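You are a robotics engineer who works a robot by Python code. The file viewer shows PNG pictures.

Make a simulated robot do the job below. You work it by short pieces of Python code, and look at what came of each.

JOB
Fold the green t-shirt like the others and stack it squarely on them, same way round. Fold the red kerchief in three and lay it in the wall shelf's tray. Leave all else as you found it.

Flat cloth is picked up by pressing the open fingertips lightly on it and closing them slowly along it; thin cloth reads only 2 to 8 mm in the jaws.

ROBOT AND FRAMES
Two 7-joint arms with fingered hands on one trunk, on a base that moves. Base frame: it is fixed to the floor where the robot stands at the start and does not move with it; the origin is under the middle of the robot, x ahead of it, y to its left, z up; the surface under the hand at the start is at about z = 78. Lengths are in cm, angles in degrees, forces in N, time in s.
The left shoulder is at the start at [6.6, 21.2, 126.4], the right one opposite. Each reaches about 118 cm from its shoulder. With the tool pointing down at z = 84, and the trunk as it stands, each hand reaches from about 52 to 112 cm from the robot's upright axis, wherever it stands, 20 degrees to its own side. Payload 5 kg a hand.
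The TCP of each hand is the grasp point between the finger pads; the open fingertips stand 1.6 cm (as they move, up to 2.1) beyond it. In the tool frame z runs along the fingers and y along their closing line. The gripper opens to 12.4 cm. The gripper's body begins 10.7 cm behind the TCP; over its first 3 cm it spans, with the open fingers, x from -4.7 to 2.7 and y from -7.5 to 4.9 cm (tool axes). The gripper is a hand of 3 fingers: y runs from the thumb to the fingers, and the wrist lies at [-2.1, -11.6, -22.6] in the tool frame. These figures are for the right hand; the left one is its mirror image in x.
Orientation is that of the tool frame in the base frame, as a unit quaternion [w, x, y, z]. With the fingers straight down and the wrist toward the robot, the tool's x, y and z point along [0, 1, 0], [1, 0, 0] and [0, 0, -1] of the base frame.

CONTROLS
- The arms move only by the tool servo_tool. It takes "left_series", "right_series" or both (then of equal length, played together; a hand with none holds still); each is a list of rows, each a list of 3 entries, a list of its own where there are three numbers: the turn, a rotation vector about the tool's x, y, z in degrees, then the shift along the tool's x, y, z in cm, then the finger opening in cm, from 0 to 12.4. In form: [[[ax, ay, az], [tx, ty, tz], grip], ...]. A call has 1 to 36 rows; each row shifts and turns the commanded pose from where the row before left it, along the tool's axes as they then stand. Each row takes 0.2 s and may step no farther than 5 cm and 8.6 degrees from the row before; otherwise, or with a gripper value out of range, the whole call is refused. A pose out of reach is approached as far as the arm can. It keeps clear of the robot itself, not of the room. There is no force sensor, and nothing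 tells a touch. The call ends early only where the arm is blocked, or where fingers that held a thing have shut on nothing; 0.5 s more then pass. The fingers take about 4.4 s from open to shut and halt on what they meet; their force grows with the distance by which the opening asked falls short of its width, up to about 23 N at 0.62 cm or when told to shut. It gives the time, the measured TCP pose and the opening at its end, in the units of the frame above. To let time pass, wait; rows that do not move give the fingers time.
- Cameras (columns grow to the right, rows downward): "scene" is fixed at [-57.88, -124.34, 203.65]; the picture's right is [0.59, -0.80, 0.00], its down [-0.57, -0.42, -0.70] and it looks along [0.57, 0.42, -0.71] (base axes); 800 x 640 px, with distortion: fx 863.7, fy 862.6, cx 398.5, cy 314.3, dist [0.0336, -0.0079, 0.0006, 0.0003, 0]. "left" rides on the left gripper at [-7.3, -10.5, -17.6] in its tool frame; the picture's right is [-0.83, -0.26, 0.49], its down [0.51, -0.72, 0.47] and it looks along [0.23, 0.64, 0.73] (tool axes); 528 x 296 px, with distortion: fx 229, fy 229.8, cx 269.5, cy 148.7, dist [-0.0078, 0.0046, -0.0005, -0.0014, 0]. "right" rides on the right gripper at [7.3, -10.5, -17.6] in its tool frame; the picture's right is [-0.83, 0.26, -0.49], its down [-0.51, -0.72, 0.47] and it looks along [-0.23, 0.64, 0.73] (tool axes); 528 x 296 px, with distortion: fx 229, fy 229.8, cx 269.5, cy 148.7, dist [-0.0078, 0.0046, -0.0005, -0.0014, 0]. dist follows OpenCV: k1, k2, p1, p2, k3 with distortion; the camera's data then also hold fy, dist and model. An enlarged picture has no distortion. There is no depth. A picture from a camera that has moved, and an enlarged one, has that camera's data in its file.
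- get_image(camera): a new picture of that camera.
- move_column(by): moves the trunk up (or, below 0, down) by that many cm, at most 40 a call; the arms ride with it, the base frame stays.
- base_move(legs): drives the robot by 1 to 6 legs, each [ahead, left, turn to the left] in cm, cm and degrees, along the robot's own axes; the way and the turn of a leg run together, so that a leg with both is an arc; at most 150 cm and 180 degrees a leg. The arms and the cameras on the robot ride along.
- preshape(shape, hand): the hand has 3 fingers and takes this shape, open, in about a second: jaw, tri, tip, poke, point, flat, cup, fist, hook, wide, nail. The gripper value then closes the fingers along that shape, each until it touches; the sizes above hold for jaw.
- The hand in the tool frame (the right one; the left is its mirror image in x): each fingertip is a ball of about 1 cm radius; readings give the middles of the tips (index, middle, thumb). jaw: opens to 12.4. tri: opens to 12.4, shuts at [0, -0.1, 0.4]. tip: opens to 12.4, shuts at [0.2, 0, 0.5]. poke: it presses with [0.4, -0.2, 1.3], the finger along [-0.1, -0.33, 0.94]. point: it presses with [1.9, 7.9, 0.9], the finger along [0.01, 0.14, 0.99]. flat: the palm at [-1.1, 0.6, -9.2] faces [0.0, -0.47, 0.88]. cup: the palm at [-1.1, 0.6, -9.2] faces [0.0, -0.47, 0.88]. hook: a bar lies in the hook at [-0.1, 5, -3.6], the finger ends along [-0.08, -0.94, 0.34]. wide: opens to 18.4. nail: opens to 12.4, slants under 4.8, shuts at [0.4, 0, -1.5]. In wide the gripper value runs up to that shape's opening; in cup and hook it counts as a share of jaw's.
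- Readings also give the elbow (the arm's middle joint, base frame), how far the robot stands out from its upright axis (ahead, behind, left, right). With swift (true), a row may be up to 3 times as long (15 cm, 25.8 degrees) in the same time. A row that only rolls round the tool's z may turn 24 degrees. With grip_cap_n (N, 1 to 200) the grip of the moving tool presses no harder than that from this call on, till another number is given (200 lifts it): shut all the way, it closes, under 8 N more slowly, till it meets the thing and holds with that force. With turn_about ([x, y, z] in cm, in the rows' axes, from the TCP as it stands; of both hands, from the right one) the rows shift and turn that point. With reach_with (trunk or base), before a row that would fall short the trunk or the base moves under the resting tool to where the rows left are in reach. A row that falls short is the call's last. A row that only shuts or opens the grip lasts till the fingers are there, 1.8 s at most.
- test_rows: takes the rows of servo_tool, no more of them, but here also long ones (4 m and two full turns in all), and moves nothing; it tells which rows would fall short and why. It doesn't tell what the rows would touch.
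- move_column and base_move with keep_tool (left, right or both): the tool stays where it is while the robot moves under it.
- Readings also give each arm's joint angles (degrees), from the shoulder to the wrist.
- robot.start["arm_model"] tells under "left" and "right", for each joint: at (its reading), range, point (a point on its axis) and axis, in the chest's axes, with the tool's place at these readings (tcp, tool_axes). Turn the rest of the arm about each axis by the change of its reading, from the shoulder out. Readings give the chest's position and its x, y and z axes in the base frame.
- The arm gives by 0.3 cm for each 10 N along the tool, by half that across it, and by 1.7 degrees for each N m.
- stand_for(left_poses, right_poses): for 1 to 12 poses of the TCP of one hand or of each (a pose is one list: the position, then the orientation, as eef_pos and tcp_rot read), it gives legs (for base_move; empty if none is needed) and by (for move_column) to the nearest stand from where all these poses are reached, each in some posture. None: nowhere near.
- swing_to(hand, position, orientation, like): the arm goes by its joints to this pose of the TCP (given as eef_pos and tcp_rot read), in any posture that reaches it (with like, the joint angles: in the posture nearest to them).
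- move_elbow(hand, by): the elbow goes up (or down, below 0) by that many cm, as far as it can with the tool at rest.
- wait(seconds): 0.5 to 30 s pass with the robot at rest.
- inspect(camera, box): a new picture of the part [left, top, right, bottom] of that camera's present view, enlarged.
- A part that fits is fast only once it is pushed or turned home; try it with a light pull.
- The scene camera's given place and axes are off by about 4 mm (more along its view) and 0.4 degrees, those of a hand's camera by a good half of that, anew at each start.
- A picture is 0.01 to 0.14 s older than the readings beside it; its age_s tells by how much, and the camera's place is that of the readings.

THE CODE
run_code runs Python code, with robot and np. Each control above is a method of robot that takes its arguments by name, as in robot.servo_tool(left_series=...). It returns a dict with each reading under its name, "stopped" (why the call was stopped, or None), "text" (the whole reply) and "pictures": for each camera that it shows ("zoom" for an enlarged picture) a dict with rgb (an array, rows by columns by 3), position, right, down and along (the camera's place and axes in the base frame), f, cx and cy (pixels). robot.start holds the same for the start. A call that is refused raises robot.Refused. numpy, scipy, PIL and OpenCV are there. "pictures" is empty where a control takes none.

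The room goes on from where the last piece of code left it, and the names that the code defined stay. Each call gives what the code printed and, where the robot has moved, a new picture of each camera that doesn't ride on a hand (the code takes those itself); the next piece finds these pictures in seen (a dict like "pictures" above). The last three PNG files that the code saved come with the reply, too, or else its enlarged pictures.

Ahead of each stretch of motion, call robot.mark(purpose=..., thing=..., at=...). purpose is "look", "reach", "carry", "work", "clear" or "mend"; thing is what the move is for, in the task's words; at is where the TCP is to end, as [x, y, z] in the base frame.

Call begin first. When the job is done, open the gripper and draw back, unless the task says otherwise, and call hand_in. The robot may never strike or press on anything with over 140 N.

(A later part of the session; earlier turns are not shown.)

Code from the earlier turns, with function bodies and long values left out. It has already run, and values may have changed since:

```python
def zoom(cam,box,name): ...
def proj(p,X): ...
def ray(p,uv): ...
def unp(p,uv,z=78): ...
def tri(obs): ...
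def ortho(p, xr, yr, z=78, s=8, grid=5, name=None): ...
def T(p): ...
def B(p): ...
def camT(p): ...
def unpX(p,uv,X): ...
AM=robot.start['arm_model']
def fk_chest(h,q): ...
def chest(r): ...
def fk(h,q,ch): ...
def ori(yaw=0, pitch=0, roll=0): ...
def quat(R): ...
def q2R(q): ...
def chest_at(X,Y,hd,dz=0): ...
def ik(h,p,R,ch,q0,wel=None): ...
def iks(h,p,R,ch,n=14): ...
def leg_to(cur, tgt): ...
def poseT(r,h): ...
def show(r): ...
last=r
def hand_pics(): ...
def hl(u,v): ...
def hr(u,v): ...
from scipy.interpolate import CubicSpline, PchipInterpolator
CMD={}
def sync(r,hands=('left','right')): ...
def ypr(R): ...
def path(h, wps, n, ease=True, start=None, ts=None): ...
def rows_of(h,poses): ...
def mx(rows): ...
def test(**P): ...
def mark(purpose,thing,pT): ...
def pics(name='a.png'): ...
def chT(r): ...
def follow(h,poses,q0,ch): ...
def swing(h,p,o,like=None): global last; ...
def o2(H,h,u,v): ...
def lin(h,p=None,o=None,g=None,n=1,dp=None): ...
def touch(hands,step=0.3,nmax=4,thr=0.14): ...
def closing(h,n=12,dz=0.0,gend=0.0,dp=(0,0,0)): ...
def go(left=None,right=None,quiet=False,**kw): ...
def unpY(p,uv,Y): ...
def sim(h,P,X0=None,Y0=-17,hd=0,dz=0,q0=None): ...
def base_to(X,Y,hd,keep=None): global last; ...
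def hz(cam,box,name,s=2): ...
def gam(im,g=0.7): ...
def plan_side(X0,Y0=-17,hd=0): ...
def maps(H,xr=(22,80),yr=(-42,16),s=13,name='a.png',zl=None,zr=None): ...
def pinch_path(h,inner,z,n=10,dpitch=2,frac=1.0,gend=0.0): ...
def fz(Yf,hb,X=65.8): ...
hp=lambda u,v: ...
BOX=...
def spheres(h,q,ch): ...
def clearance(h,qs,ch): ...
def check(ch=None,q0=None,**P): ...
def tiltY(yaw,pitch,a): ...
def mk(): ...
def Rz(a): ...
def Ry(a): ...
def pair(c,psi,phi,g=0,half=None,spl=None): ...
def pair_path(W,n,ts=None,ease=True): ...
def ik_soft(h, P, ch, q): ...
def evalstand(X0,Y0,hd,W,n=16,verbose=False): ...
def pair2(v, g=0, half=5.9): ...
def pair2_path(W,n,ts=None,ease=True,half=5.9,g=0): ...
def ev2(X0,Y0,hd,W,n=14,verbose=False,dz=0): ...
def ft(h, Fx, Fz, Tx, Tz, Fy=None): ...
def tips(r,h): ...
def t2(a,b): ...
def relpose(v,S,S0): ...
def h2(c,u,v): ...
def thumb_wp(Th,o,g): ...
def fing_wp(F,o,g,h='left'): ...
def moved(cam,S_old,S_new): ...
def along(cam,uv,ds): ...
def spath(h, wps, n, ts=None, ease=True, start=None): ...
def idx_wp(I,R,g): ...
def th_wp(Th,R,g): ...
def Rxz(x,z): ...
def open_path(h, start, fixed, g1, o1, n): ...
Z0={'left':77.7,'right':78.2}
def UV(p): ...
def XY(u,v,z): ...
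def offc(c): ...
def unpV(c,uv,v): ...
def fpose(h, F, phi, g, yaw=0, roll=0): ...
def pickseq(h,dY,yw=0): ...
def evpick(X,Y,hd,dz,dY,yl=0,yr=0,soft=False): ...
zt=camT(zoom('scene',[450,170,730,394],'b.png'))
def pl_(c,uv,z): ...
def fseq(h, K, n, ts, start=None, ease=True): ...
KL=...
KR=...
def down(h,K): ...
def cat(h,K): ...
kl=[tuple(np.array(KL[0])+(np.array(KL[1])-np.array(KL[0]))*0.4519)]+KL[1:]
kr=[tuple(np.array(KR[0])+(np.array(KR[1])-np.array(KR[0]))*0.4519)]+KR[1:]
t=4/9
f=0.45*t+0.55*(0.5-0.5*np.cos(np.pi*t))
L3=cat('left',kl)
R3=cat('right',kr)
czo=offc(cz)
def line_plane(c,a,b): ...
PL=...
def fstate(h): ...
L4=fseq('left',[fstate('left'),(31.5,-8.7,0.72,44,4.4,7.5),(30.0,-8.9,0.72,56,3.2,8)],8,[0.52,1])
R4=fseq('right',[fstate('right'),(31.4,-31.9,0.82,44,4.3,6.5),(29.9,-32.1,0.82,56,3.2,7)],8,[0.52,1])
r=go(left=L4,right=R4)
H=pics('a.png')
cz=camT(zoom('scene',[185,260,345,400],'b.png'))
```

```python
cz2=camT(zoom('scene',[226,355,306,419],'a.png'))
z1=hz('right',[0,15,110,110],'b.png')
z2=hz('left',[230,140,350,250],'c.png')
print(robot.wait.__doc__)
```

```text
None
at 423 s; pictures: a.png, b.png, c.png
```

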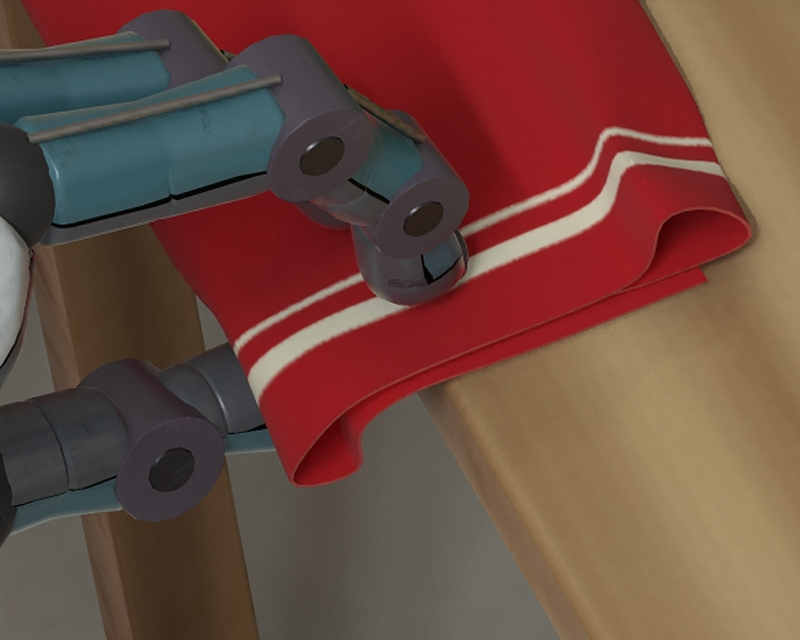

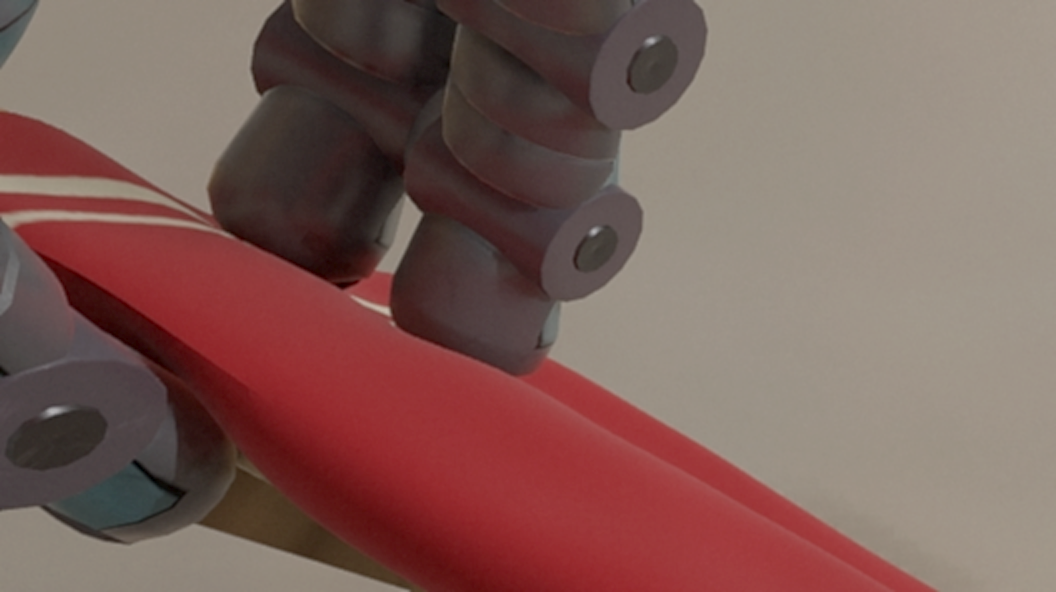

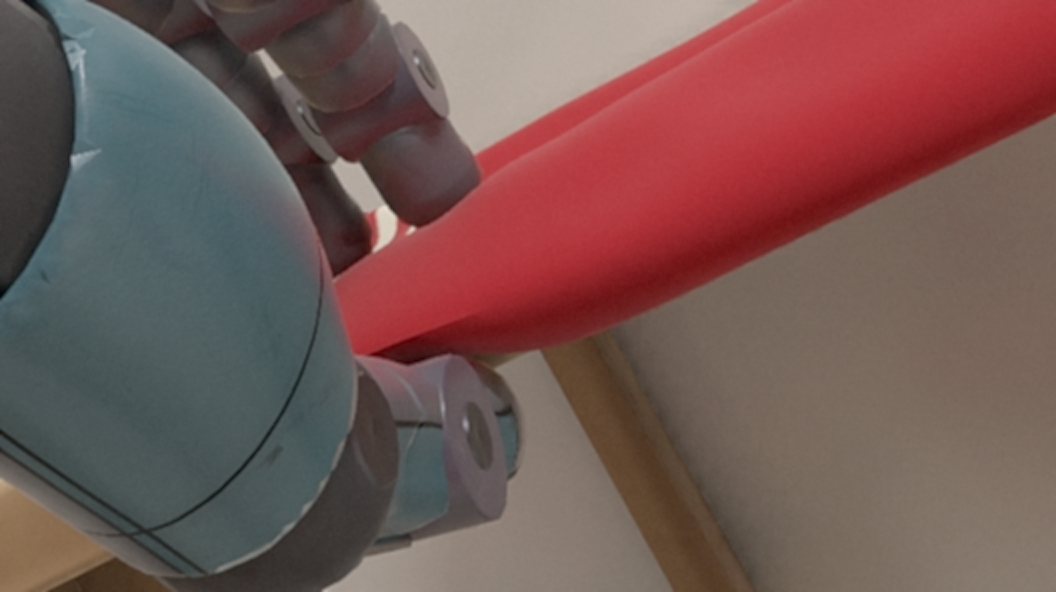

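```python
L5=fseq('left',[fstate('left'),(29.0,-8.9,0.92,45,0,7.5)],8,[1],ease=False); L5+=[dict(L5[-1])]*2
R5=fseq('right',[fstate('right'),(28.95,-32.1,0.98,45,0,6.5)],8,[1],ease=False); R5+=[dict(R5[-1])]*2
mark('reach','red kerchief',R5[-1]['p'])
r=go(left=L5,right=R5)
print(tips(r,'left').round(2),tips(r,'right').round(2))
H=pics('a.png')
cz=camT(zoom('scene',[185,270,345,410],'b.png'))
cz2=camT(zoom('scene',[226,355,306,419],'c.png'))
```

```text
t 425.5 stopped None
left T [27.96 -9.57 78.29] ypr [ 7.7 45.   0.2] grip 0.9 elbow [-13.  30.  89.] q [31.5, 42.0, -65.0, 127.2, -59.2, -76.7, 87.6]
right T [ 27.82 -31.94  78.79] ypr [ 6.8 45.  -0.1] grip 0.96 elbow [-27. -68.  87.] q [5.7, 34.9, -32.2, 129.7, -57.2, -40.6, 75.2]
base T [-24.4 -20.6] 1.2 chest z 127.32
 err left [-0.04 -0.14  0.09] 0.26 grip 0.9 tips [[-0.9, 1.44, 0.58], [1.54, 1.13, 0.32], [-0.12, -0.36, -0.01]]
 err right [-0.03 -0.12  0.03] 0.35 grip 0.96 tips [[0.86, 1.2, 0.44], [-1.55, 1.19, 0.33], [0.18, -0.6, -0.06]]
EXTRA ["left joints allow a turn about the tool's z of: [290.0, -170.0]", "right joints allow a turn about the tool's z of: [50.0, -280.0]"]
[[ 29.49 -10.28  78.9 ]
 [ 28.77  -7.91  78.87]
 [ 27.71  -9.73  78.04]] [[ 28.87 -30.95  79.33]
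 [ 29.07 -33.35  79.4 ]
 [ 27.33 -31.82  78.41]]
at 426 s; pictures: scene, a.png, b.png, c.png
```

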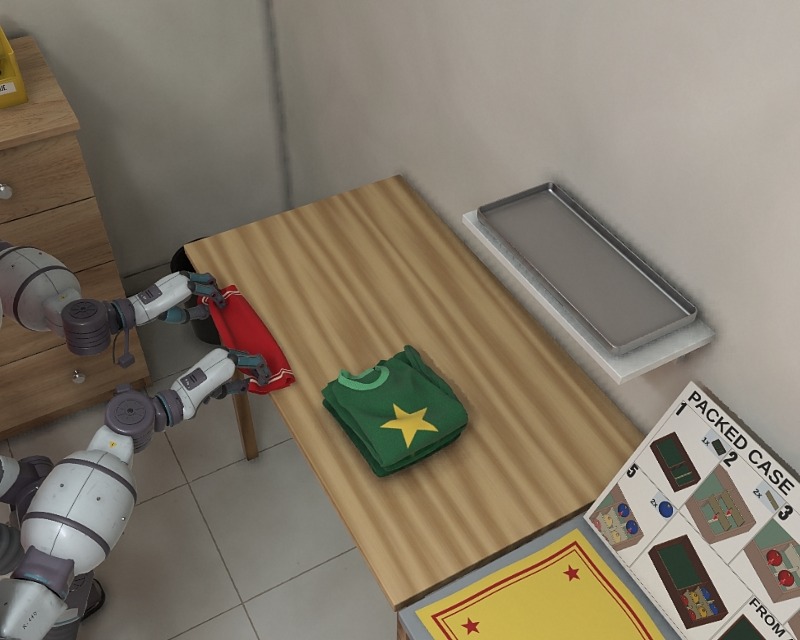

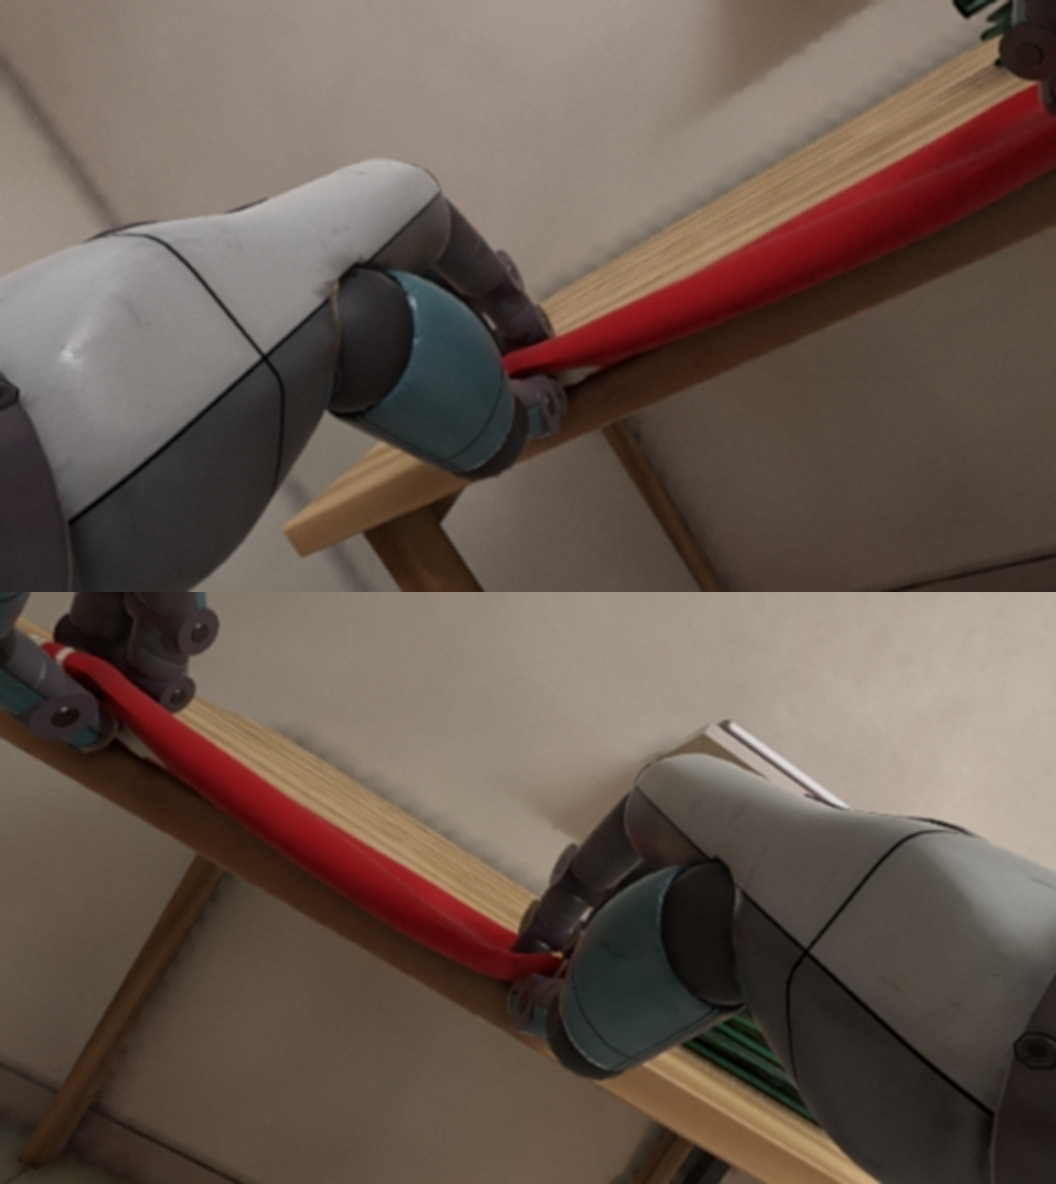

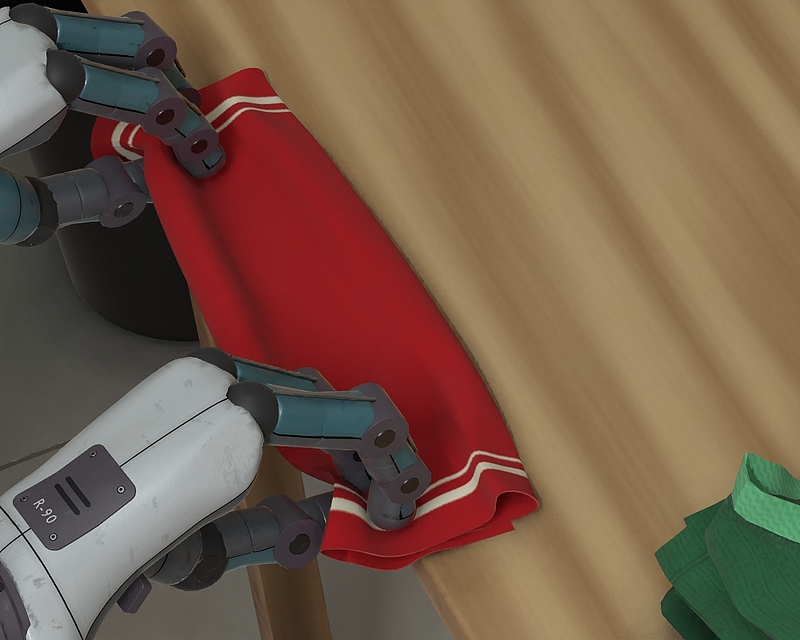

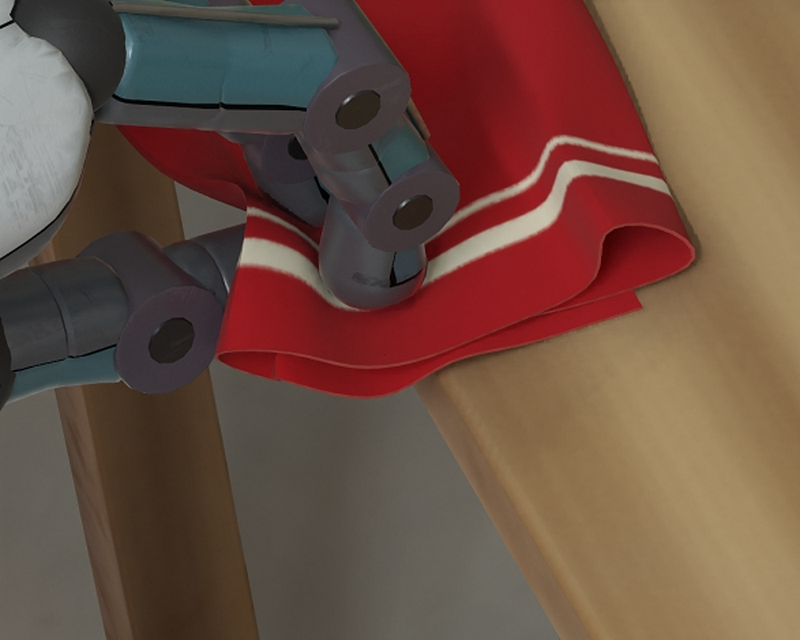

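```python
zto=offc(zt)
for nm,uv in [('shelf NL',(38,128)),('shelf NR',(490,594)),('shelf FR',(757,465))]: print(nm,unp(zto,uv,110).round(1))
print('shelf NR bottom',unpY(zto,(486,612),unp(zto,(490,594),110)[1]).round(1))
for zr in (112.0,112.4,112.8):
    print(zr,[unp(zto,uv,zr).round(1)[:2].tolist() for uv in [(95,127),(440,478),(110,95),(270,38),(310,44),(690,380),(680,417),(500,498)]])
print('foot',[unp(zto,uv,110).round(1)[:2].tolist() for uv in [(90,148),(440,505),(500,521),(690,432)]])
print('floor',[unp(zto,uv,110.3).round(1)[:2].tolist() for uv in [(110,119),(275,62),(300,75),(675,415)]])
ortho(zto,(60,90),(-88,-36),z=112.4,s=18,name='a.png'); ortho(zto,(60,90),(-88,-36),z=110,s=18,name='b.png'); None
```

```text
shelf NL [ 65.8 -41.3 110. ]
shelf NR [ 65.8 -83.5 110. ]
shelf FR [ 83.6 -83.4 110. ]
shelf NR bottom [ 65.8 -83.5 108.6]
112.0 [[67.4, -45.0], [67.1, -77.3], [69.8, -42.8], [81.5, -42.9], [83.3, -44.6], [83.2, -78.2], [80.8, -80.0], [68.9, -79.9]]
112.4 [[67.1, -45.4], [66.8, -77.6], [69.5, -43.3], [81.1, -43.3], [82.9, -45.0], [82.8, -78.4], [80.4, -80.2], [68.6, -80.1]]
112.8 [[66.8, -45.8], [66.5, -77.8], [69.2, -43.7], [80.8, -43.8], [82.5, -45.4], [82.4, -78.7], [80.1, -80.5], [68.3, -80.4]]
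foot [[67.5, -44.5], [67.4, -77.5], [69.4, -79.9], [82.3, -79.8]]
floor [[69.8, -43.0], [81.8, -43.3], [82.4, -45.1], [82.2, -78.7]]
at 426 s; pictures: a.png, b.png
```

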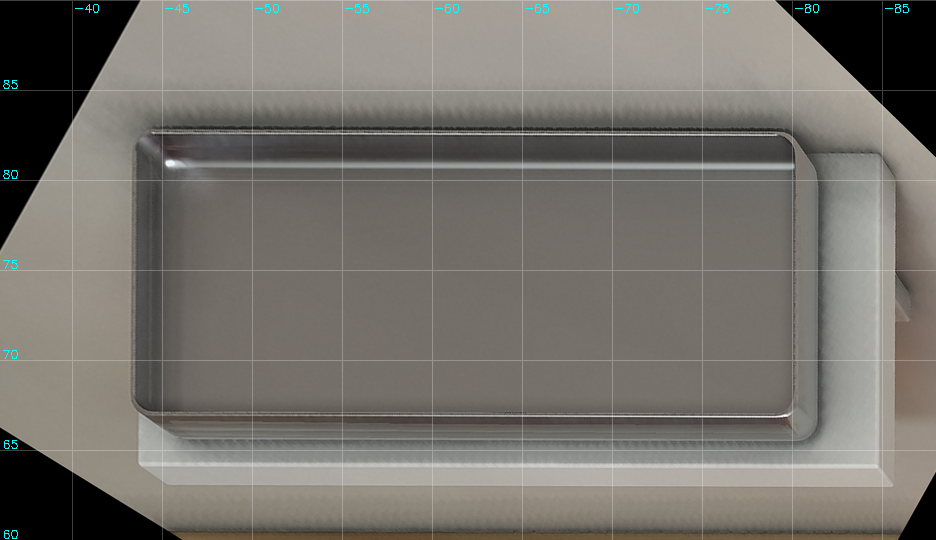

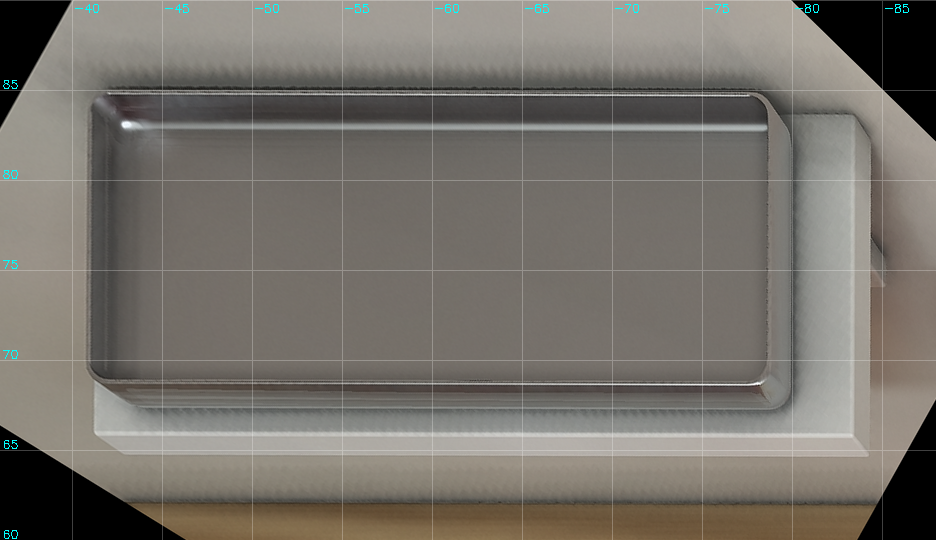

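```python
p,R=poseT(last,'right'); c2=offc(cz2); c1=offc(cz)
def intool(P): return (R.T@(P-p)).round(1)
def unp_toolx(c,uv,x):
    d=ray(c,uv); o=c['position']; n=R[:,0]; t=(x+n@p-n@o)/(n@d); return o+t*d
print('IP hub',intool(unp_toolx(c2,(171,340),-1.1)),'mid DIP',intool(unp_toolx(c2,(412,211),-2.7)),'mid PIP',intool(unp_toolx(c2,(358,109),-2.8)),'mid tip',intool(unp_toolx(c2,(372,258),-1.55)))
print('MCP',intool(unp_toolx(c1,(180,555),-1.5)))
BOX['tray']=((66.9,-80.1,110),(82.8,-43.3,112.4)); BOX['shelf']=((65.6,-83.5,108.4),(84,-41,110))
def pairT(v,g=0,half=11.2):
    # v: x,y,z,psi,phi,yawl,yawr
    c=np.array(v[:3],float); psi,phi,yl,yr=v[3:7]; out={}
    for h,s,dy in (('left',1,yl),('right',-1,yr)):
        out[h]=dict(p=c+Rz(psi)@np.array([0,s*half,0])+np.array([0,0,-0.25*s]),R=ori(psi+dy,phi,0),g=g)
    return out
def pairT_path(W,n,ts=None,ease=True,half=11.2,g=0):
    V=np.array(W,float)
    if ts is None:
        d=np.maximum(np.linalg.norm(np.diff(V[:,:3],axis=0),axis=1),0.45*np.abs(np.diff(V[:,3:],axis=0)).max(1))+1e-3; s=np.r_[0,np.cumsum(d)]/d.sum()
    else: s=np.r_[0,ts]
    t=np.arange(1,n+1)/n
    if ease: t=0.45*t+0.55*(0.5-0.5*np.cos(np.pi*t))
    P=[pairT(v,g,half) for v in PchipInterpolator(s,V)(np.clip(t,0,1))]
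    return [p['left'] for p in P],[p['right'] for p in P]
def evtray(X0,Y0,hd,dz,phi_end=20,yl=3,yr=3,zc=119,verbose=False):
    c0=chest_at(-24.6,-20.9,1.2,dz)
    cur=[27.9,-20.75,78.55+dz,0,45,7.5,6.5]
    W1=[cur,[40,-21,105,0,45,5,5],[55,-21,zc,0,45,yl,yr]]
    PL,PR=pairT_path(W1,12,ease=False); res={}; Q={}
    rel=np.array([55+24.6,-21+20.9]); rel=Rz(hd-1.2)[:2,:2]@rel
    W2=[[X0+rel[0],Y0+rel[1],zc,hd-1.2,45,yl,yr],[78,-61.7,118,0,42,yl,yr],[72.8,-61.7,112.2,0,phi_end,yl,yr]]
    P2=pairT_path(W2,12,ease=False); ch=chest_at(X0,Y0,hd,dz)
    for h,P,Pb in (('left',PL,P2[0]),('right',PR,P2[1])):
        rg=np.array(AM[h]['range']); a=follow(h,P,last[h+'_joint angles'],c0); b=follow(h,Pb,a[-1][0],ch)
        qs=[x[0] for x in a+b]; Q[h]=qs[12:]
        M=np.array([np.minimum(q-rg[:,0],rg[:,1]-q) for q in qs]).min(0); cl=clearance(h,qs[12:],ch); cl.update({k+'0':v for k,v in clearance(h,qs[:12],c0).items()})
        res[h]=(round(max(x[1] for x in a+b),1),round(M.min()),int(M.argmin())+1,qs[-1].round().astype(int).tolist(),fk(h,qs[-1],ch)[2][3].round().tolist(),{k:v[:2] for k,v in cl.items() if v[1]!='hand'})
    print((X0,Y0,hd,dz,phi_end)); print('  ',res['left']); print('  ',res['right'])
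for a in [(-10,-62,0,10,20),(-5,-62,0,10,20),(-15,-62,0,10,20),(-10,-62,0,10,0),(-10,-62,0,10,-15),(-20,-62,0,10,20)]: evtray(*a)
```

```text
IP hub [-1.1 -2.1 -2.9] mid DIP [-2.7  2.6 -1.2] mid PIP [-2.8  4.5 -4.2] mid tip [-1.5  0.7 -0. ]
MCP [-1.5 -3.4 -8.8]
(-10, -62, 0, 10, 20)
   (np.float64(0.0), 10, 4, [74, 33, -46, 110, 15, -82, 52], [30.0, -17.0, 111.0], {})
   (np.float64(0.0), 8, 4, [68, 27, -35, 110, 15, -81, 38], [28.0, -103.0, 106.0], {})
(-5, -62, 0, 10, 20)
   (np.float64(0.0), 10, 4, [71, 35, -46, 118, 14, -87, 54], [33.0, -16.0, 110.0], {})
   (np.float64(0.0), 8, 4, [64, 29, -34, 118, 14, -85, 39], [31.0, -104.0, 105.0], {})
(-15, -62, 0, 10, 20)
   (np.float64(0.0), 10, 4, [78, 31, -47, 102, 16, -78, 50], [27.0, -19.0, 113.0], {})
   (np.float64(0.0), 8, 4, [71, 25, -36, 102, 16, -77, 36], [26.0, -102.0, 108.0], {})
(-10, -62, 0, 10, 0)
   (np.float64(0.0), 10, 4, [81, 29, -44, 99, 32, -94, 46], [34.0, -20.0, 115.0], {})
   (np.float64(0.0), 8, 4, [76, 23, -35, 99, 29, -96, 34], [33.0, -100.0, 111.0], {})
(-10, -62, 0, 10, -15)
   (np.float64(0.0), 10, 4, [86, 25, -44, 88, 42, -103, 41], [37.0, -23.0, 117.0], {})
   (np.float64(0.0), 8, 4, [82, 19, -35, 88, 36, -106, 31], [37.0, -97.0, 114.0], {})
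(-20, -62, 0, 10, 20)
   (np.float64(0.0), 10, 4, [81, 28, -48, 93, 17, -74, 48], [24.0, -21.0, 114.0], {})
   (np.float64(0.0), 8, 4, [75, 23, -37, 93, 17, -72, 35], [23.0, -100.0, 110.0], {})
at 426 s; pictures: none, as the robot has not moved
```

```python
def evtray2(X0,Y0,dz,W1,W2):
    c0=chest_at(-24.6,-20.9,1.2,dz)
    cur=[27.9,-20.75,78.55+dz,0,45,7.5,6.5]
    W1=[cur]+W1
    PL,PR=pairT_path(W1,14,ease=False); res={}; Q={}
    e=W1[-1]; rel=Rz(-1.2)[:2,:2]@np.array([e[0]+24.6,e[1]+20.9])
    W2=[[X0+rel[0],Y0+rel[1],e[2],e[3]-1.2]+e[4:]]+W2
    P2=pairT_path(W2,20,ease=False); ch=chest_at(X0,Y0,0,dz)
    for h,P,Pb in (('left',PL,P2[0]),('right',PR,P2[1])):
        rg=np.array(AM[h]['range']); a=follow(h,P,last[h+'_joint angles'],c0); b=follow(h,Pb,a[-1][0],ch)
        qs=[x[0] for x in a+b]; Q[h]=qs
        MM=np.array([np.minimum(q-rg[:,0],rg[:,1]-q) for q in qs]); M=MM.min(0); cl=clearance(h,qs[14:],ch); cl.update({k+'0':v for k,v in clearance(h,qs[:14],c0).items()})
        res[h]=(round(float(max(x[1] for x in a+b)),1),round(M.min()),int(M.argmin())+1,int(MM.min(1).argmin()),qs[-1].round().astype(int).tolist(),fk(h,qs[13],c0)[2][3].round().tolist(),fk(h,qs[-1],ch)[2][3].round().tolist(),{k:v[:2] for k,v in cl.items() if v[1]!='hand'})
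    print((X0,Y0,dz),np.round(W2[0],1)); print('  ',res['left']); print('  ',res['right'])
W2=[[66,-61.7,122,0,45,2,2],[78,-61.7,119,0,42,2,2],[73,-61.7,112.2,0,28,2,2],[71,-61.7,112.6,0,-12,2,2]]
for X0 in (-8,-14):
    evtray2(X0,-62,0,[[28.5,-20.75,86,0,48,7,6],[42,-20,104,1.2,48,3,3],[44,-19.5,116,1.2,45,2,2]],W2)
    evtray2(X0,-62,10,[[42,-20,104,1.2,48,3,3],[44,-19.5,116,1.2,45,2,2]],W2)
```

```text
(-8, -62, 0) [ 60.6 -62.  116.    0.   45.    2.    2. ]
   (0.0, 2, 6, 33, [89, 24, -37, 96, 42, -113, 41], [10.0, 29.0, 100.0], [40.0, -24.0, 109.0], {})
   (0.0, 0, 6, 33, [87, 20, -33, 96, 39, -115, 35], [9.0, -63.0, 93.0], [40.0, -98.0, 108.0], {'poster': (3.2, 'ball')})
(-8, -62, 10) [ 60.6 -62.  116.    0.   45.    2.    2. ]
   (0.0, 8, 4, 13, [83, 28, -43, 97, 42, -104, 45], [4.0, 31.0, 107.0], [37.0, -21.0, 116.0], {})
   (0.0, 6, 6, 33, [77, 20, -31, 97, 32, -109, 32], [1.0, -65.0, 99.0], [37.0, -98.0, 111.0], {})
(-14, -62, 0) [ 54.6 -62.  116.    0.   45.    2.    2. ]
   (0.0, 5, 4, 13, [93, 21, -39, 85, 41, -108, 37], [10.0, 29.0, 100.0], [36.0, -26.0, 112.0], {})
   (0.0, 3, 4, 4, [89, 15, -29, 84, 32, -112, 27], [9.0, -63.0, 93.0], [36.0, -94.0, 109.0], {})
(-14, -62, 10) [ 54.6 -62.  116.    0.   45.    2.    2. ]
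   (0.0, 8, 4, 13, [88, 25, -46, 86, 42, -99, 40], [4.0, 31.0, 107.0], [33.0, -23.0, 118.0], {})
   (0.0, 7, 4, 13, [82, 18, -33, 86, 32, -104, 29], [1.0, -65.0, 99.0], [33.0, -96.0, 114.0], {})
at 426 s; pictures: none, as the robot has not moved
```

```python
mark('carry','red kerchief',CMD['right']['p']+[0,0,10])
r=robot.move_column(by=10); last=r; show(r); sync(r)
for h in CMD: CMD[h]['g']=0
print(r['chest axes'],r['stopped'])
H=pics('a.png')
cz=camT(zoom('scene',[165,230,325,370],'b.png'))
```

```text
t 428.1 stopped None
left T [27.89 -9.62 88.13] ypr [ 7.2 44.7 -0. ] grip 0.59 elbow [-33.  14.  92.] q [-6.0, 19.3, -30.3, 121.8, -59.5, -45.3, 67.9]
right T [ 27.75 -31.96  88.63] ypr [ 6.6 44.7  0.1] grip 0.94 elbow [-37. -52.  93.] q [-13.7, 12.5, -14.5, 124.2, -32.3, -22.6, 38.0]
base T [-24.4 -20.6] 1.2 chest z 137.65
[[0.9107, -0.3866, -0.1453], [0.3908, 0.9205, 0.0001], [0.1337, -0.0569, 0.9894]] None
at 430 s; pictures: scene, a.png, b.png
```

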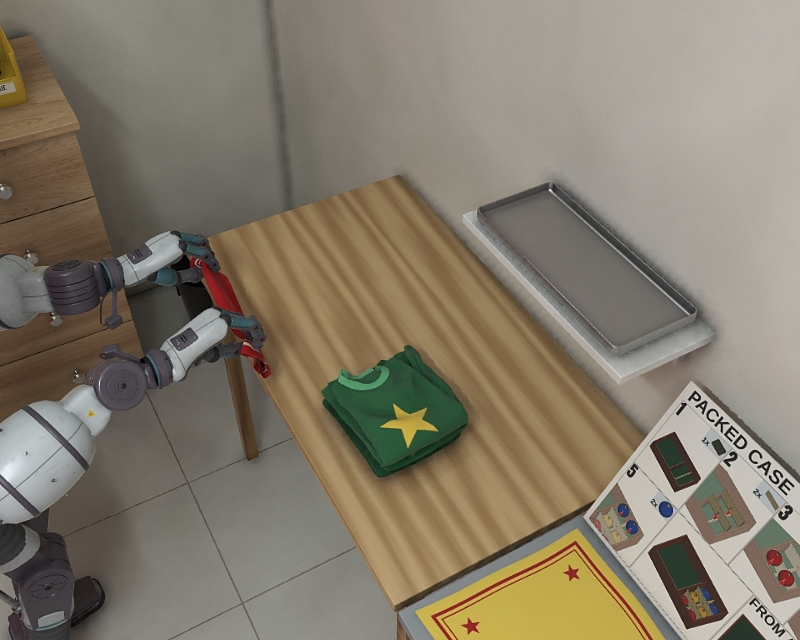

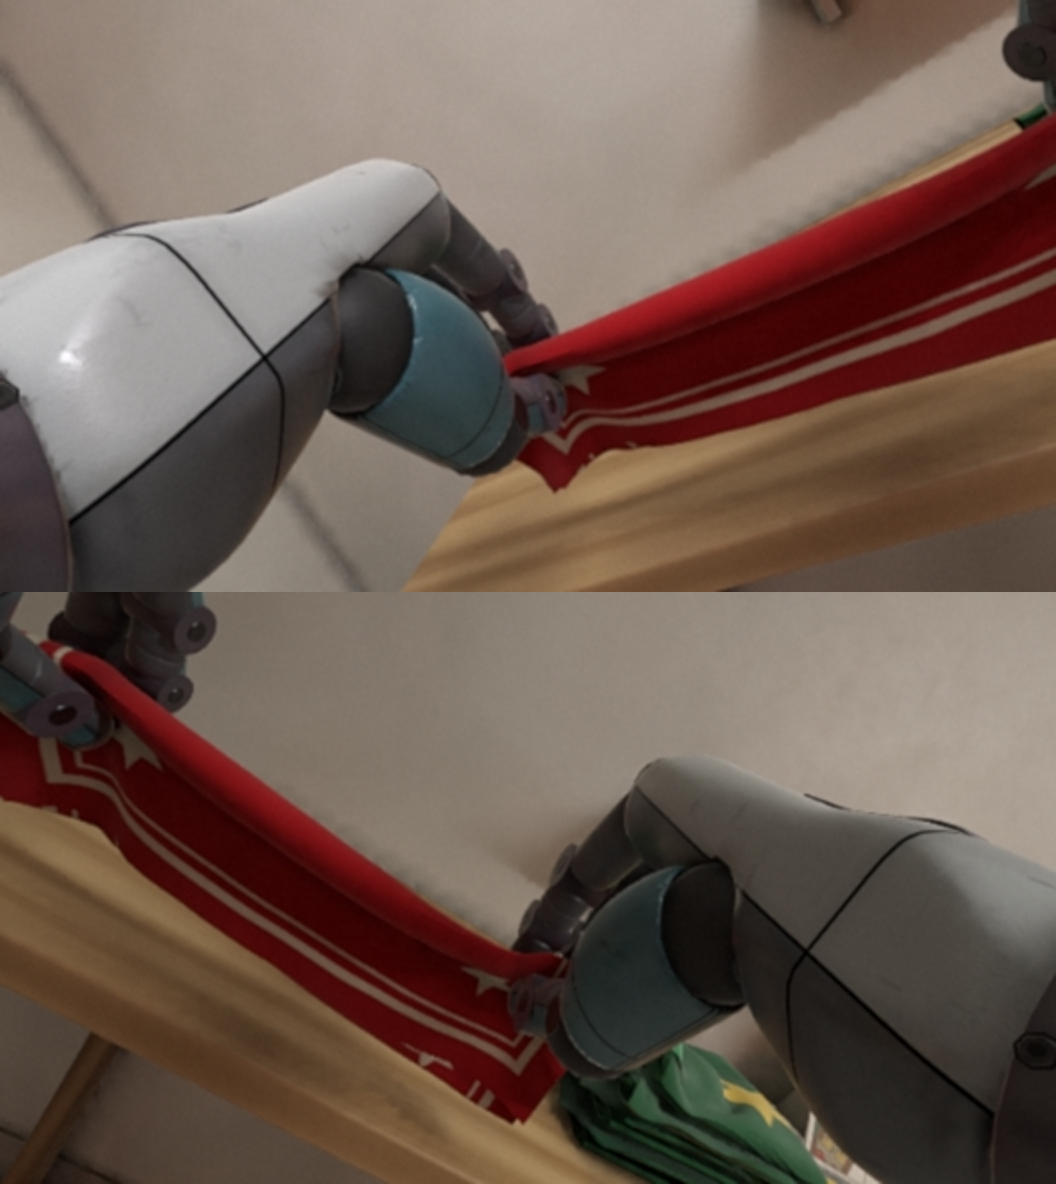

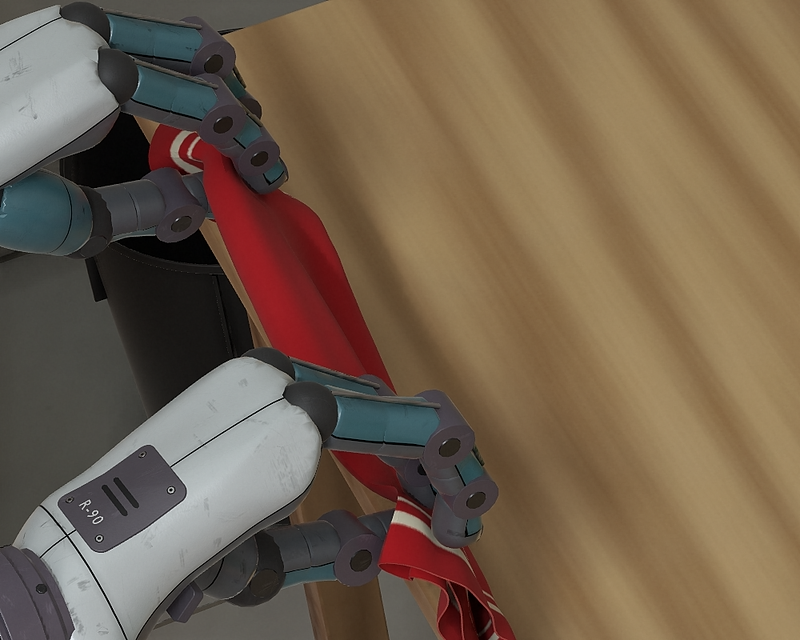

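```python
cz2=camT(zoom('scene',[215,320,305,392],'a.png'))
chn=chT(last); print(chn[0], last['stands out'], last['trunk travel left (down, up)'])
bT=np.array([-24.4,-20.6,0])
def chest_now_at(X,Y,hd):
    Rr=Rz(hd-1.2); return np.array([X,Y,0])+Rr@(chn[0]-bT), Rr@chn[1]
cur=list((CMD['left']['p']+CMD['right']['p'])/2)+[0,45,7.2,6.6]; print(cur, CMD['left']['p']-CMD['right']['p'])
def evtray3(X0,Y0,W1,W2):
    W1=[cur]+W1
    PL,PR=pairT_path(W1,14,ease=False); res={}; Q={}
    e=W1[-1]; rel=Rz(-1.2)[:2,:2]@np.array([e[0]+24.4,e[1]+20.6])
    W2=[[X0+rel[0],Y0+rel[1],e[2],e[3]-1.2]+e[4:]]+W2
    P2=pairT_path(W2,20,ease=False); ch=chest_now_at(X0,Y0,0)
    for h,P,Pb in (('left',PL,P2[0]),('right',PR,P2[1])):
        rg=np.array(AM[h]['range']); a=follow(h,P,last[h+'_joint angles'],chn); b=follow(h,Pb,a[-1][0],ch)
        qs=[x[0] for x in a+b]; Q[h]=qs
        MM=np.array([np.minimum(q-rg[:,0],rg[:,1]-q) for q in qs]); M=MM.min(0); cl=clearance(h,qs[14:],ch); cl.update({k+'0':v for k,v in clearance(h,qs[:14],chn).items()})
        res[h]=(round(float(max(x[1] for x in a+b)),1),round(M.min()),int(M.argmin())+1,int(MM.min(1).argmin()),qs[-1].round().astype(int).tolist(),fk(h,qs[13],chn)[2][3].round().tolist(),fk(h,qs[-1],ch)[2][3].round().tolist(),{k:v[:2] for k,v in cl.items() if v[1]!='hand'})
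    print((X0,Y0),np.round(W2[0],1)); print('  ',res['left']); print('  ',res['right'])
for X0,xe in ((-4,36),(-8,40),(-14,46)):
    evtray3(X0,-62,[[(28+xe)/2+2,-20,100,0.6,45,4,4],[xe,-19.3,114,1.2,45,2,2]],W2)
```

```text
[-25.74348005 -21.03768131 137.65      ] [56.0, 26.0, 44.0, 38.0] [-55.7, 0.6]
[np.float64(27.819553977277764), np.float64(-20.78866136876853), np.float64(88.38), 0, 45, 7.2, 6.6] [ 0.13642191 22.34591437 -0.5       ]
(-4, -62) [ 56.4 -62.  114.    0.   45.    2.    2. ]
   (0.0, 4, 6, 33, [57, 13, -23, 94, 21, -111, 26], [-12.0, 18.0, 95.0], [34.0, -32.0, 109.0], {})
   (0.0, 2, 6, 33, [56, 6, -16, 94, 14, -113, 17], [-14.0, -53.0, 92.0], [34.0, -88.0, 108.0], {})
(-8, -62) [ 56.4 -62.  114.    0.   45.    2.    2. ]
   (0.0, 8, 6, 33, [61, 12, -24, 86, 21, -107, 25], [-10.0, 18.0, 95.0], [32.0, -32.0, 111.0], {})
   (0.0, 6, 6, 33, [59, 6, -18, 86, 15, -109, 17], [-11.0, -53.0, 92.0], [32.0, -88.0, 110.0], {})
(-14, -62) [ 56.4 -62.2 114.    0.   45.    2.    2. ]
   (0.0, 15, 6, 33, [67, 11, -27, 73, 22, -100, 23], [-6.0, 17.0, 97.0], [29.0, -34.0, 115.0], {})
   (0.0, 13, 6, 33, [65, 6, -20, 73, 16, -102, 16], [-6.0, -53.0, 94.0], [29.0, -87.0, 114.0], {})
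at 431 s; pictures: a.png
```

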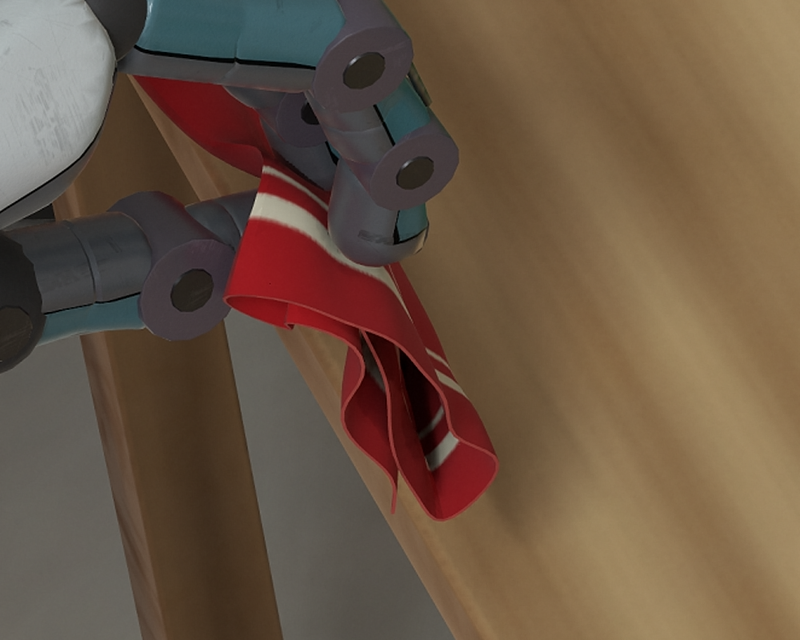

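```python
W2=[[66,-61.7,122,0,45,7,6.5],[78,-61.7,119,0,42,7,6.5],[73,-61.7,112.2,0,28,7,6.5],[71,-61.7,112.6,0,-12,7,6.5]]
W1=[[39,-20,100,0.6,45,7,6.5],[46,-19.3,115,1.2,45,7,6.5]]
evtray3(-14,-62,W1,W2)
PL,PR=pairT_path([cur]+W1,14,half=11.2)
check(left=PL,right=PR); t=test(left=PL,right=PR)
if 'every row is in reach' in t['text']:
    mark('carry','red kerchief',PR[-1]['p']+[10.4,-42.7,0])
    r=go(left=PL,right=PR)
    if not r['stopped']:
        r=base_to(-14,-62,0)
        for h in CMD: CMD[h]['g']=0
H=pics('a.png')
```

```text
(-14, -62) [ 56.4 -62.2 115.    0.   45.    7.    6.5]
   (0.0, 12, 6, 33, [65, 7, -20, 74, 13, -103, 23], [-5.0, 13.0, 95.0], [28.0, -37.0, 114.0], {})
   (0.0, 16, 6, 33, [67, 10, -26, 73, 25, -99, 16], [-5.0, -57.0, 96.0], [29.0, -91.0, 116.0], {})
left err 0.0 margin 19 q [ 29.  17. -27. 125. -23. -69.  39.] elbow [-5. 13. 95.] {}
right err 0.0 margin 18 q [ 27.  20. -21. 126.  -5. -59.  28.] elbow [ -5. -57.  96.] {}
arm-arm (1.9, 'cam', 'cam', 0)
{'left_series': (14, (np.float64(2.95), np.float64(0.3))), 'right_series': (14, (np.float64(2.98), np.float64(0.28)))}
every row is in reach
left fingertips at the last pose, as now bent (base frame): [[39.5, -27.4, 115.7], [39.7, -24.9, 115.4], [38.3, -26.2, 114.7]]
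right fingertips at the last pose, as now bent (base frame): [[30.9, -46.2, 116.1], [30.1, -48.5, 116.1], [29.2, -46.5, 115.1]]
t 433.9 stopped None
left T [ 45.77  -8.03 114.95] ypr [ 8.5 45.3 -0.2] grip 0.59 elbow [-5. 13. 95.] q [29.0, 17.0, -27.0, 124.8, -23.9, -68.5, 39.1]
right T [ 46.17 -30.39 115.5 ] ypr [ 7.8 45.2 -0.3] grip 0.91 elbow [ -5. -57.  96.] q [27.2, 19.8, -20.6, 125.8, -4.8, -58.6, 27.6]
base T [-24.4 -20.6] 1.2 chest z 137.7
 err left [0.   0.08 0.2 ] 0.42 grip 0.59 tips [[-0.9, 1.52, 0.52], [1.53, 0.97, 0.36], [-0.07, -0.27, 0.14]]
 err right [-0.07  0.1   0.25] 0.34 grip 0.91 tips [[0.86, 1.2, 0.44], [-1.58, 1.12, 0.34], [0.18, -0.6, -0.06]]
EXTRA ["left joints allow a turn about the tool's z of: [300.0, -60.0]", "right joints allow a turn about the tool's z of: [70.0, -300.0]"]
t 438.5 stopped None
left T [ 56.46 -50.34 114.97] ypr [ 7.4 45.3 -0.2] grip 0.59 elbow [  6. -28.  95.] q [29.0, 17.1, -27.0, 124.8, -23.9, -68.5, 39.1]
right T [ 56.46 -72.74 115.52] ypr [ 6.7 45.3 -0.3] grip 0.91 elbow [  5. -98.  96.] q [27.1, 19.8, -20.6, 125.8, -4.8, -58.5, 27.6]
base T [-14.2 -62.3] 0.5 chest z 137.72
at 439 s; pictures: scene, a.png
```

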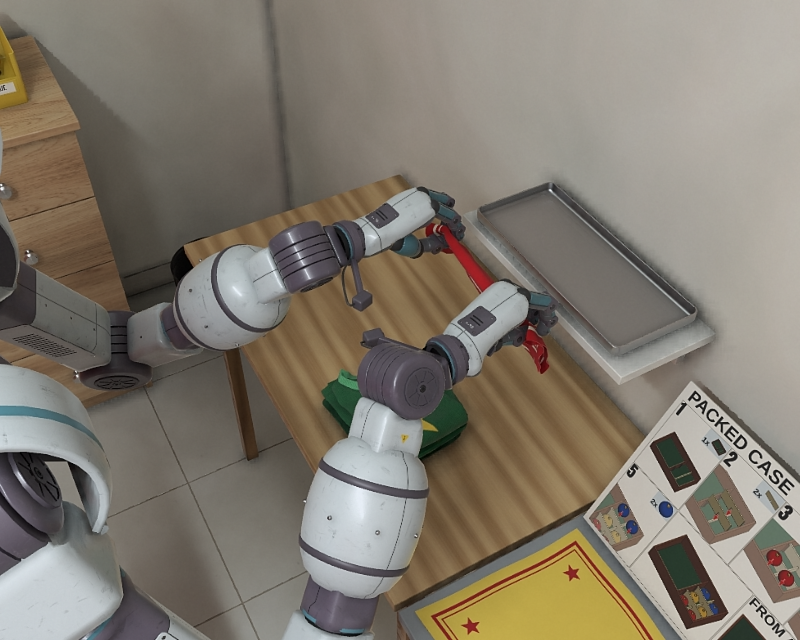

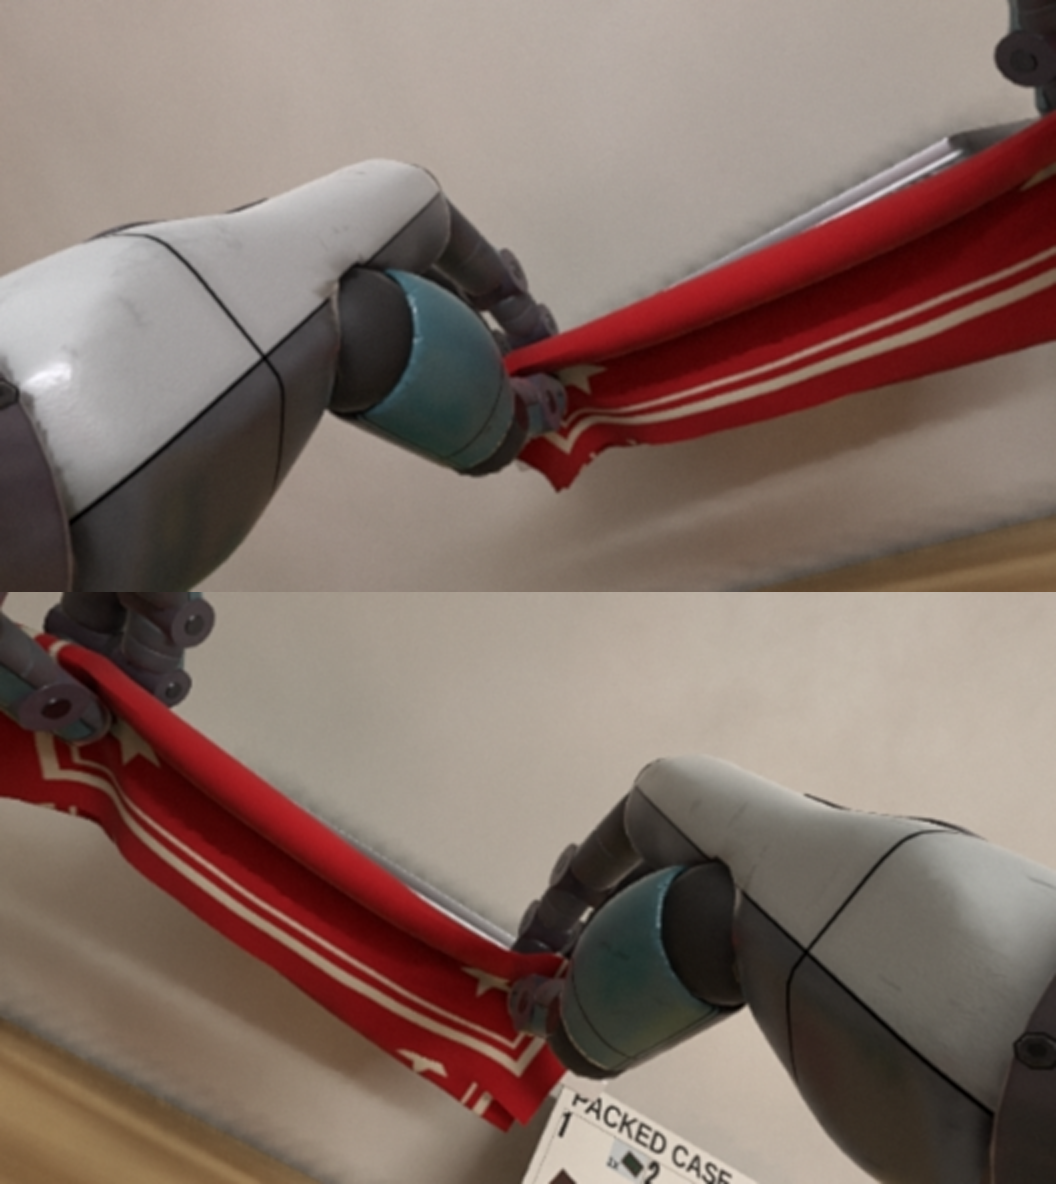

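```python
cz2=camT(zoom('scene',[490,285,590,385],'a.png'))
c2=offc(cz2); p,R=poseT(last,'right')
for nm,t in [('IP',(-1.1,-2.1,-2.9)),('DIP',(-2.7,2.6,-1.2)),('PIP',(-2.8,4.5,-4.2))]: print(nm,proj(c2,p+R@np.array(t)).round())
print(cz2['rgb'].shape)
def px(h,u,v): return (H[h],((u+.5)/2-.5,(v-(592 if h=='right' else 0)+.5)/2-.5))
for nm,a,b in [('starL',(575,378),(135,745)),('cornerL stripe',(565,452),(47,778)),('mid low',(640,447),(120,850))]:
    print(nm,tri([px('left',*a),px('right',*b)]))
print('tray FR rim',tri([px('left',947,140),(zto,(703,392))]))
```

```text
IP [233. 348.]
DIP [449. 233.]
PIP [444. 137.]
(640, 800, 3)
starL (array([ 57.08, -52.44, 114.87]), array([0.31, 0.31]))
cornerL stripe (array([ 57.55, -49.7 , 111.58]), array([0.26, 0.26]))
mid low (array([ 58.78, -52.78, 109.78]), array([0.31, 0.31]))
tray FR rim (array([ 83.24, -79.27, 111.34]), array([0.48, 0.48]))
at 439 s; pictures: a.png
```

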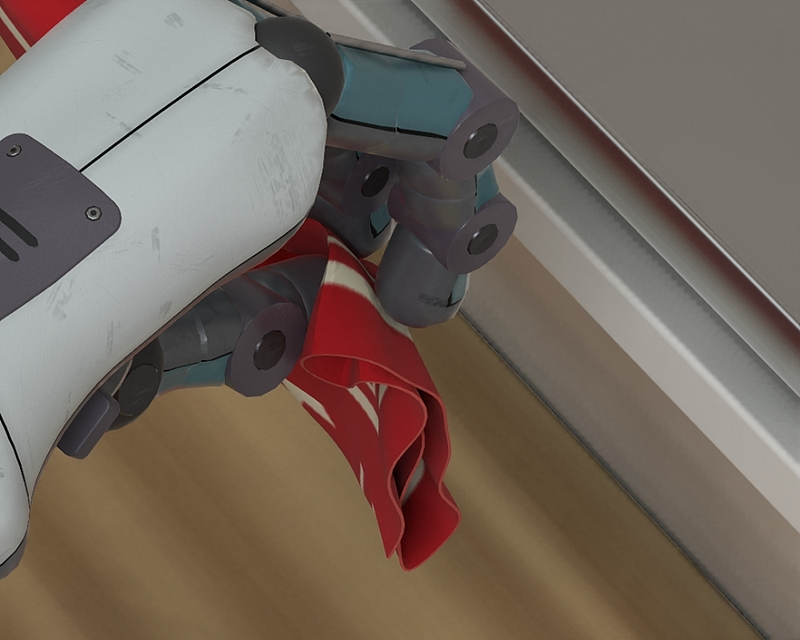

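```python
OFF2=np.array([0.1,-0.1,0])
cur=list((CMD['left']['p']+CMD['right']['p'])/2)+[0,45.3,7.4,6.7]; print(cur)
PL,PR=pairT_path([cur,[61.5,-61.5,120.8,0,44,7,6.5],[73,-61.4,121.5,0,38,7,6.5]],10)
check(left=PL,right=PR); t=test(left=PL,right=PR)
if 'every row is in reach' in t['text']:
    mark('carry','red kerchief',[73,-72.6,112.5])
    r=go(left=PL,right=PR)
H=pics('a.png')
cz=camT(zoom('scene',[450,130,730,394],'b.png'))
```

```text
[np.float64(56.456286543041415), np.float64(-61.53963771237203), np.float64(115.245), 0, 45.3, 7.4, 6.7]
left err 0.0 margin 20 q [ 50.  12. -25. 101. -10. -69.  33.] elbow [ 20. -32. 105.] {}
right err 0.0 margin 19 q [ 50.  16. -22. 101.   6. -62.  22.] elbow [ 20. -95. 105.] {}
arm-arm (1.9, 'cam', 'cam', 1)
{'left_series': (10, (np.float64(2.31), np.float64(1.24))), 'right_series': (10, (np.float64(2.31), np.float64(1.24)))}
every row is in reach
left fingertips at the last pose, as now bent (base frame): [[47.0, -77.3, 121.8], [47.3, -74.8, 121.6], [45.7, -76.0, 121.0]]
right fingertips at the last pose, as now bent (base frame): [[38.1, -95.8, 122.1], [37.2, -98.2, 122.1], [36.2, -96.1, 121.3]]
t 441.9 stopped None
left T [ 73.09 -50.36 121.11] ypr [ 7.  38.2 -0.1] grip 0.58 elbow [ 20. -32. 104.] q [50.1, 12.2, -24.6, 100.7, -10.4, -69.0, 32.9]
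right T [ 73.04 -72.75 121.56] ypr [ 6.7 38.1  0.2] grip 0.91 elbow [ 20. -95. 105.] q [49.6, 15.3, -21.5, 101.1, 6.5, -62.0, 21.8]
base T [-14.1 -62.4] 0.5 chest z 137.67
 err left [ 0.09 -0.16 -0.14] 0.22 grip 0.58 tips [[-0.93, 1.44, 0.45], [1.53, 0.97, 0.36], [-0.07, -0.27, 0.14]]
 err right [ 0.04 -0.15 -0.19] 0.32 grip 0.91 tips [[0.86, 1.2, 0.44], [-1.58, 1.12, 0.34], [0.07, -0.66, 0.07]]
EXTRA ["left joints allow a turn about the tool's z of: [230.0, -70.0]", "right joints allow a turn about the tool's z of: [70.0, -220.0]"]
at 442 s; pictures: scene, a.png, b.png
```

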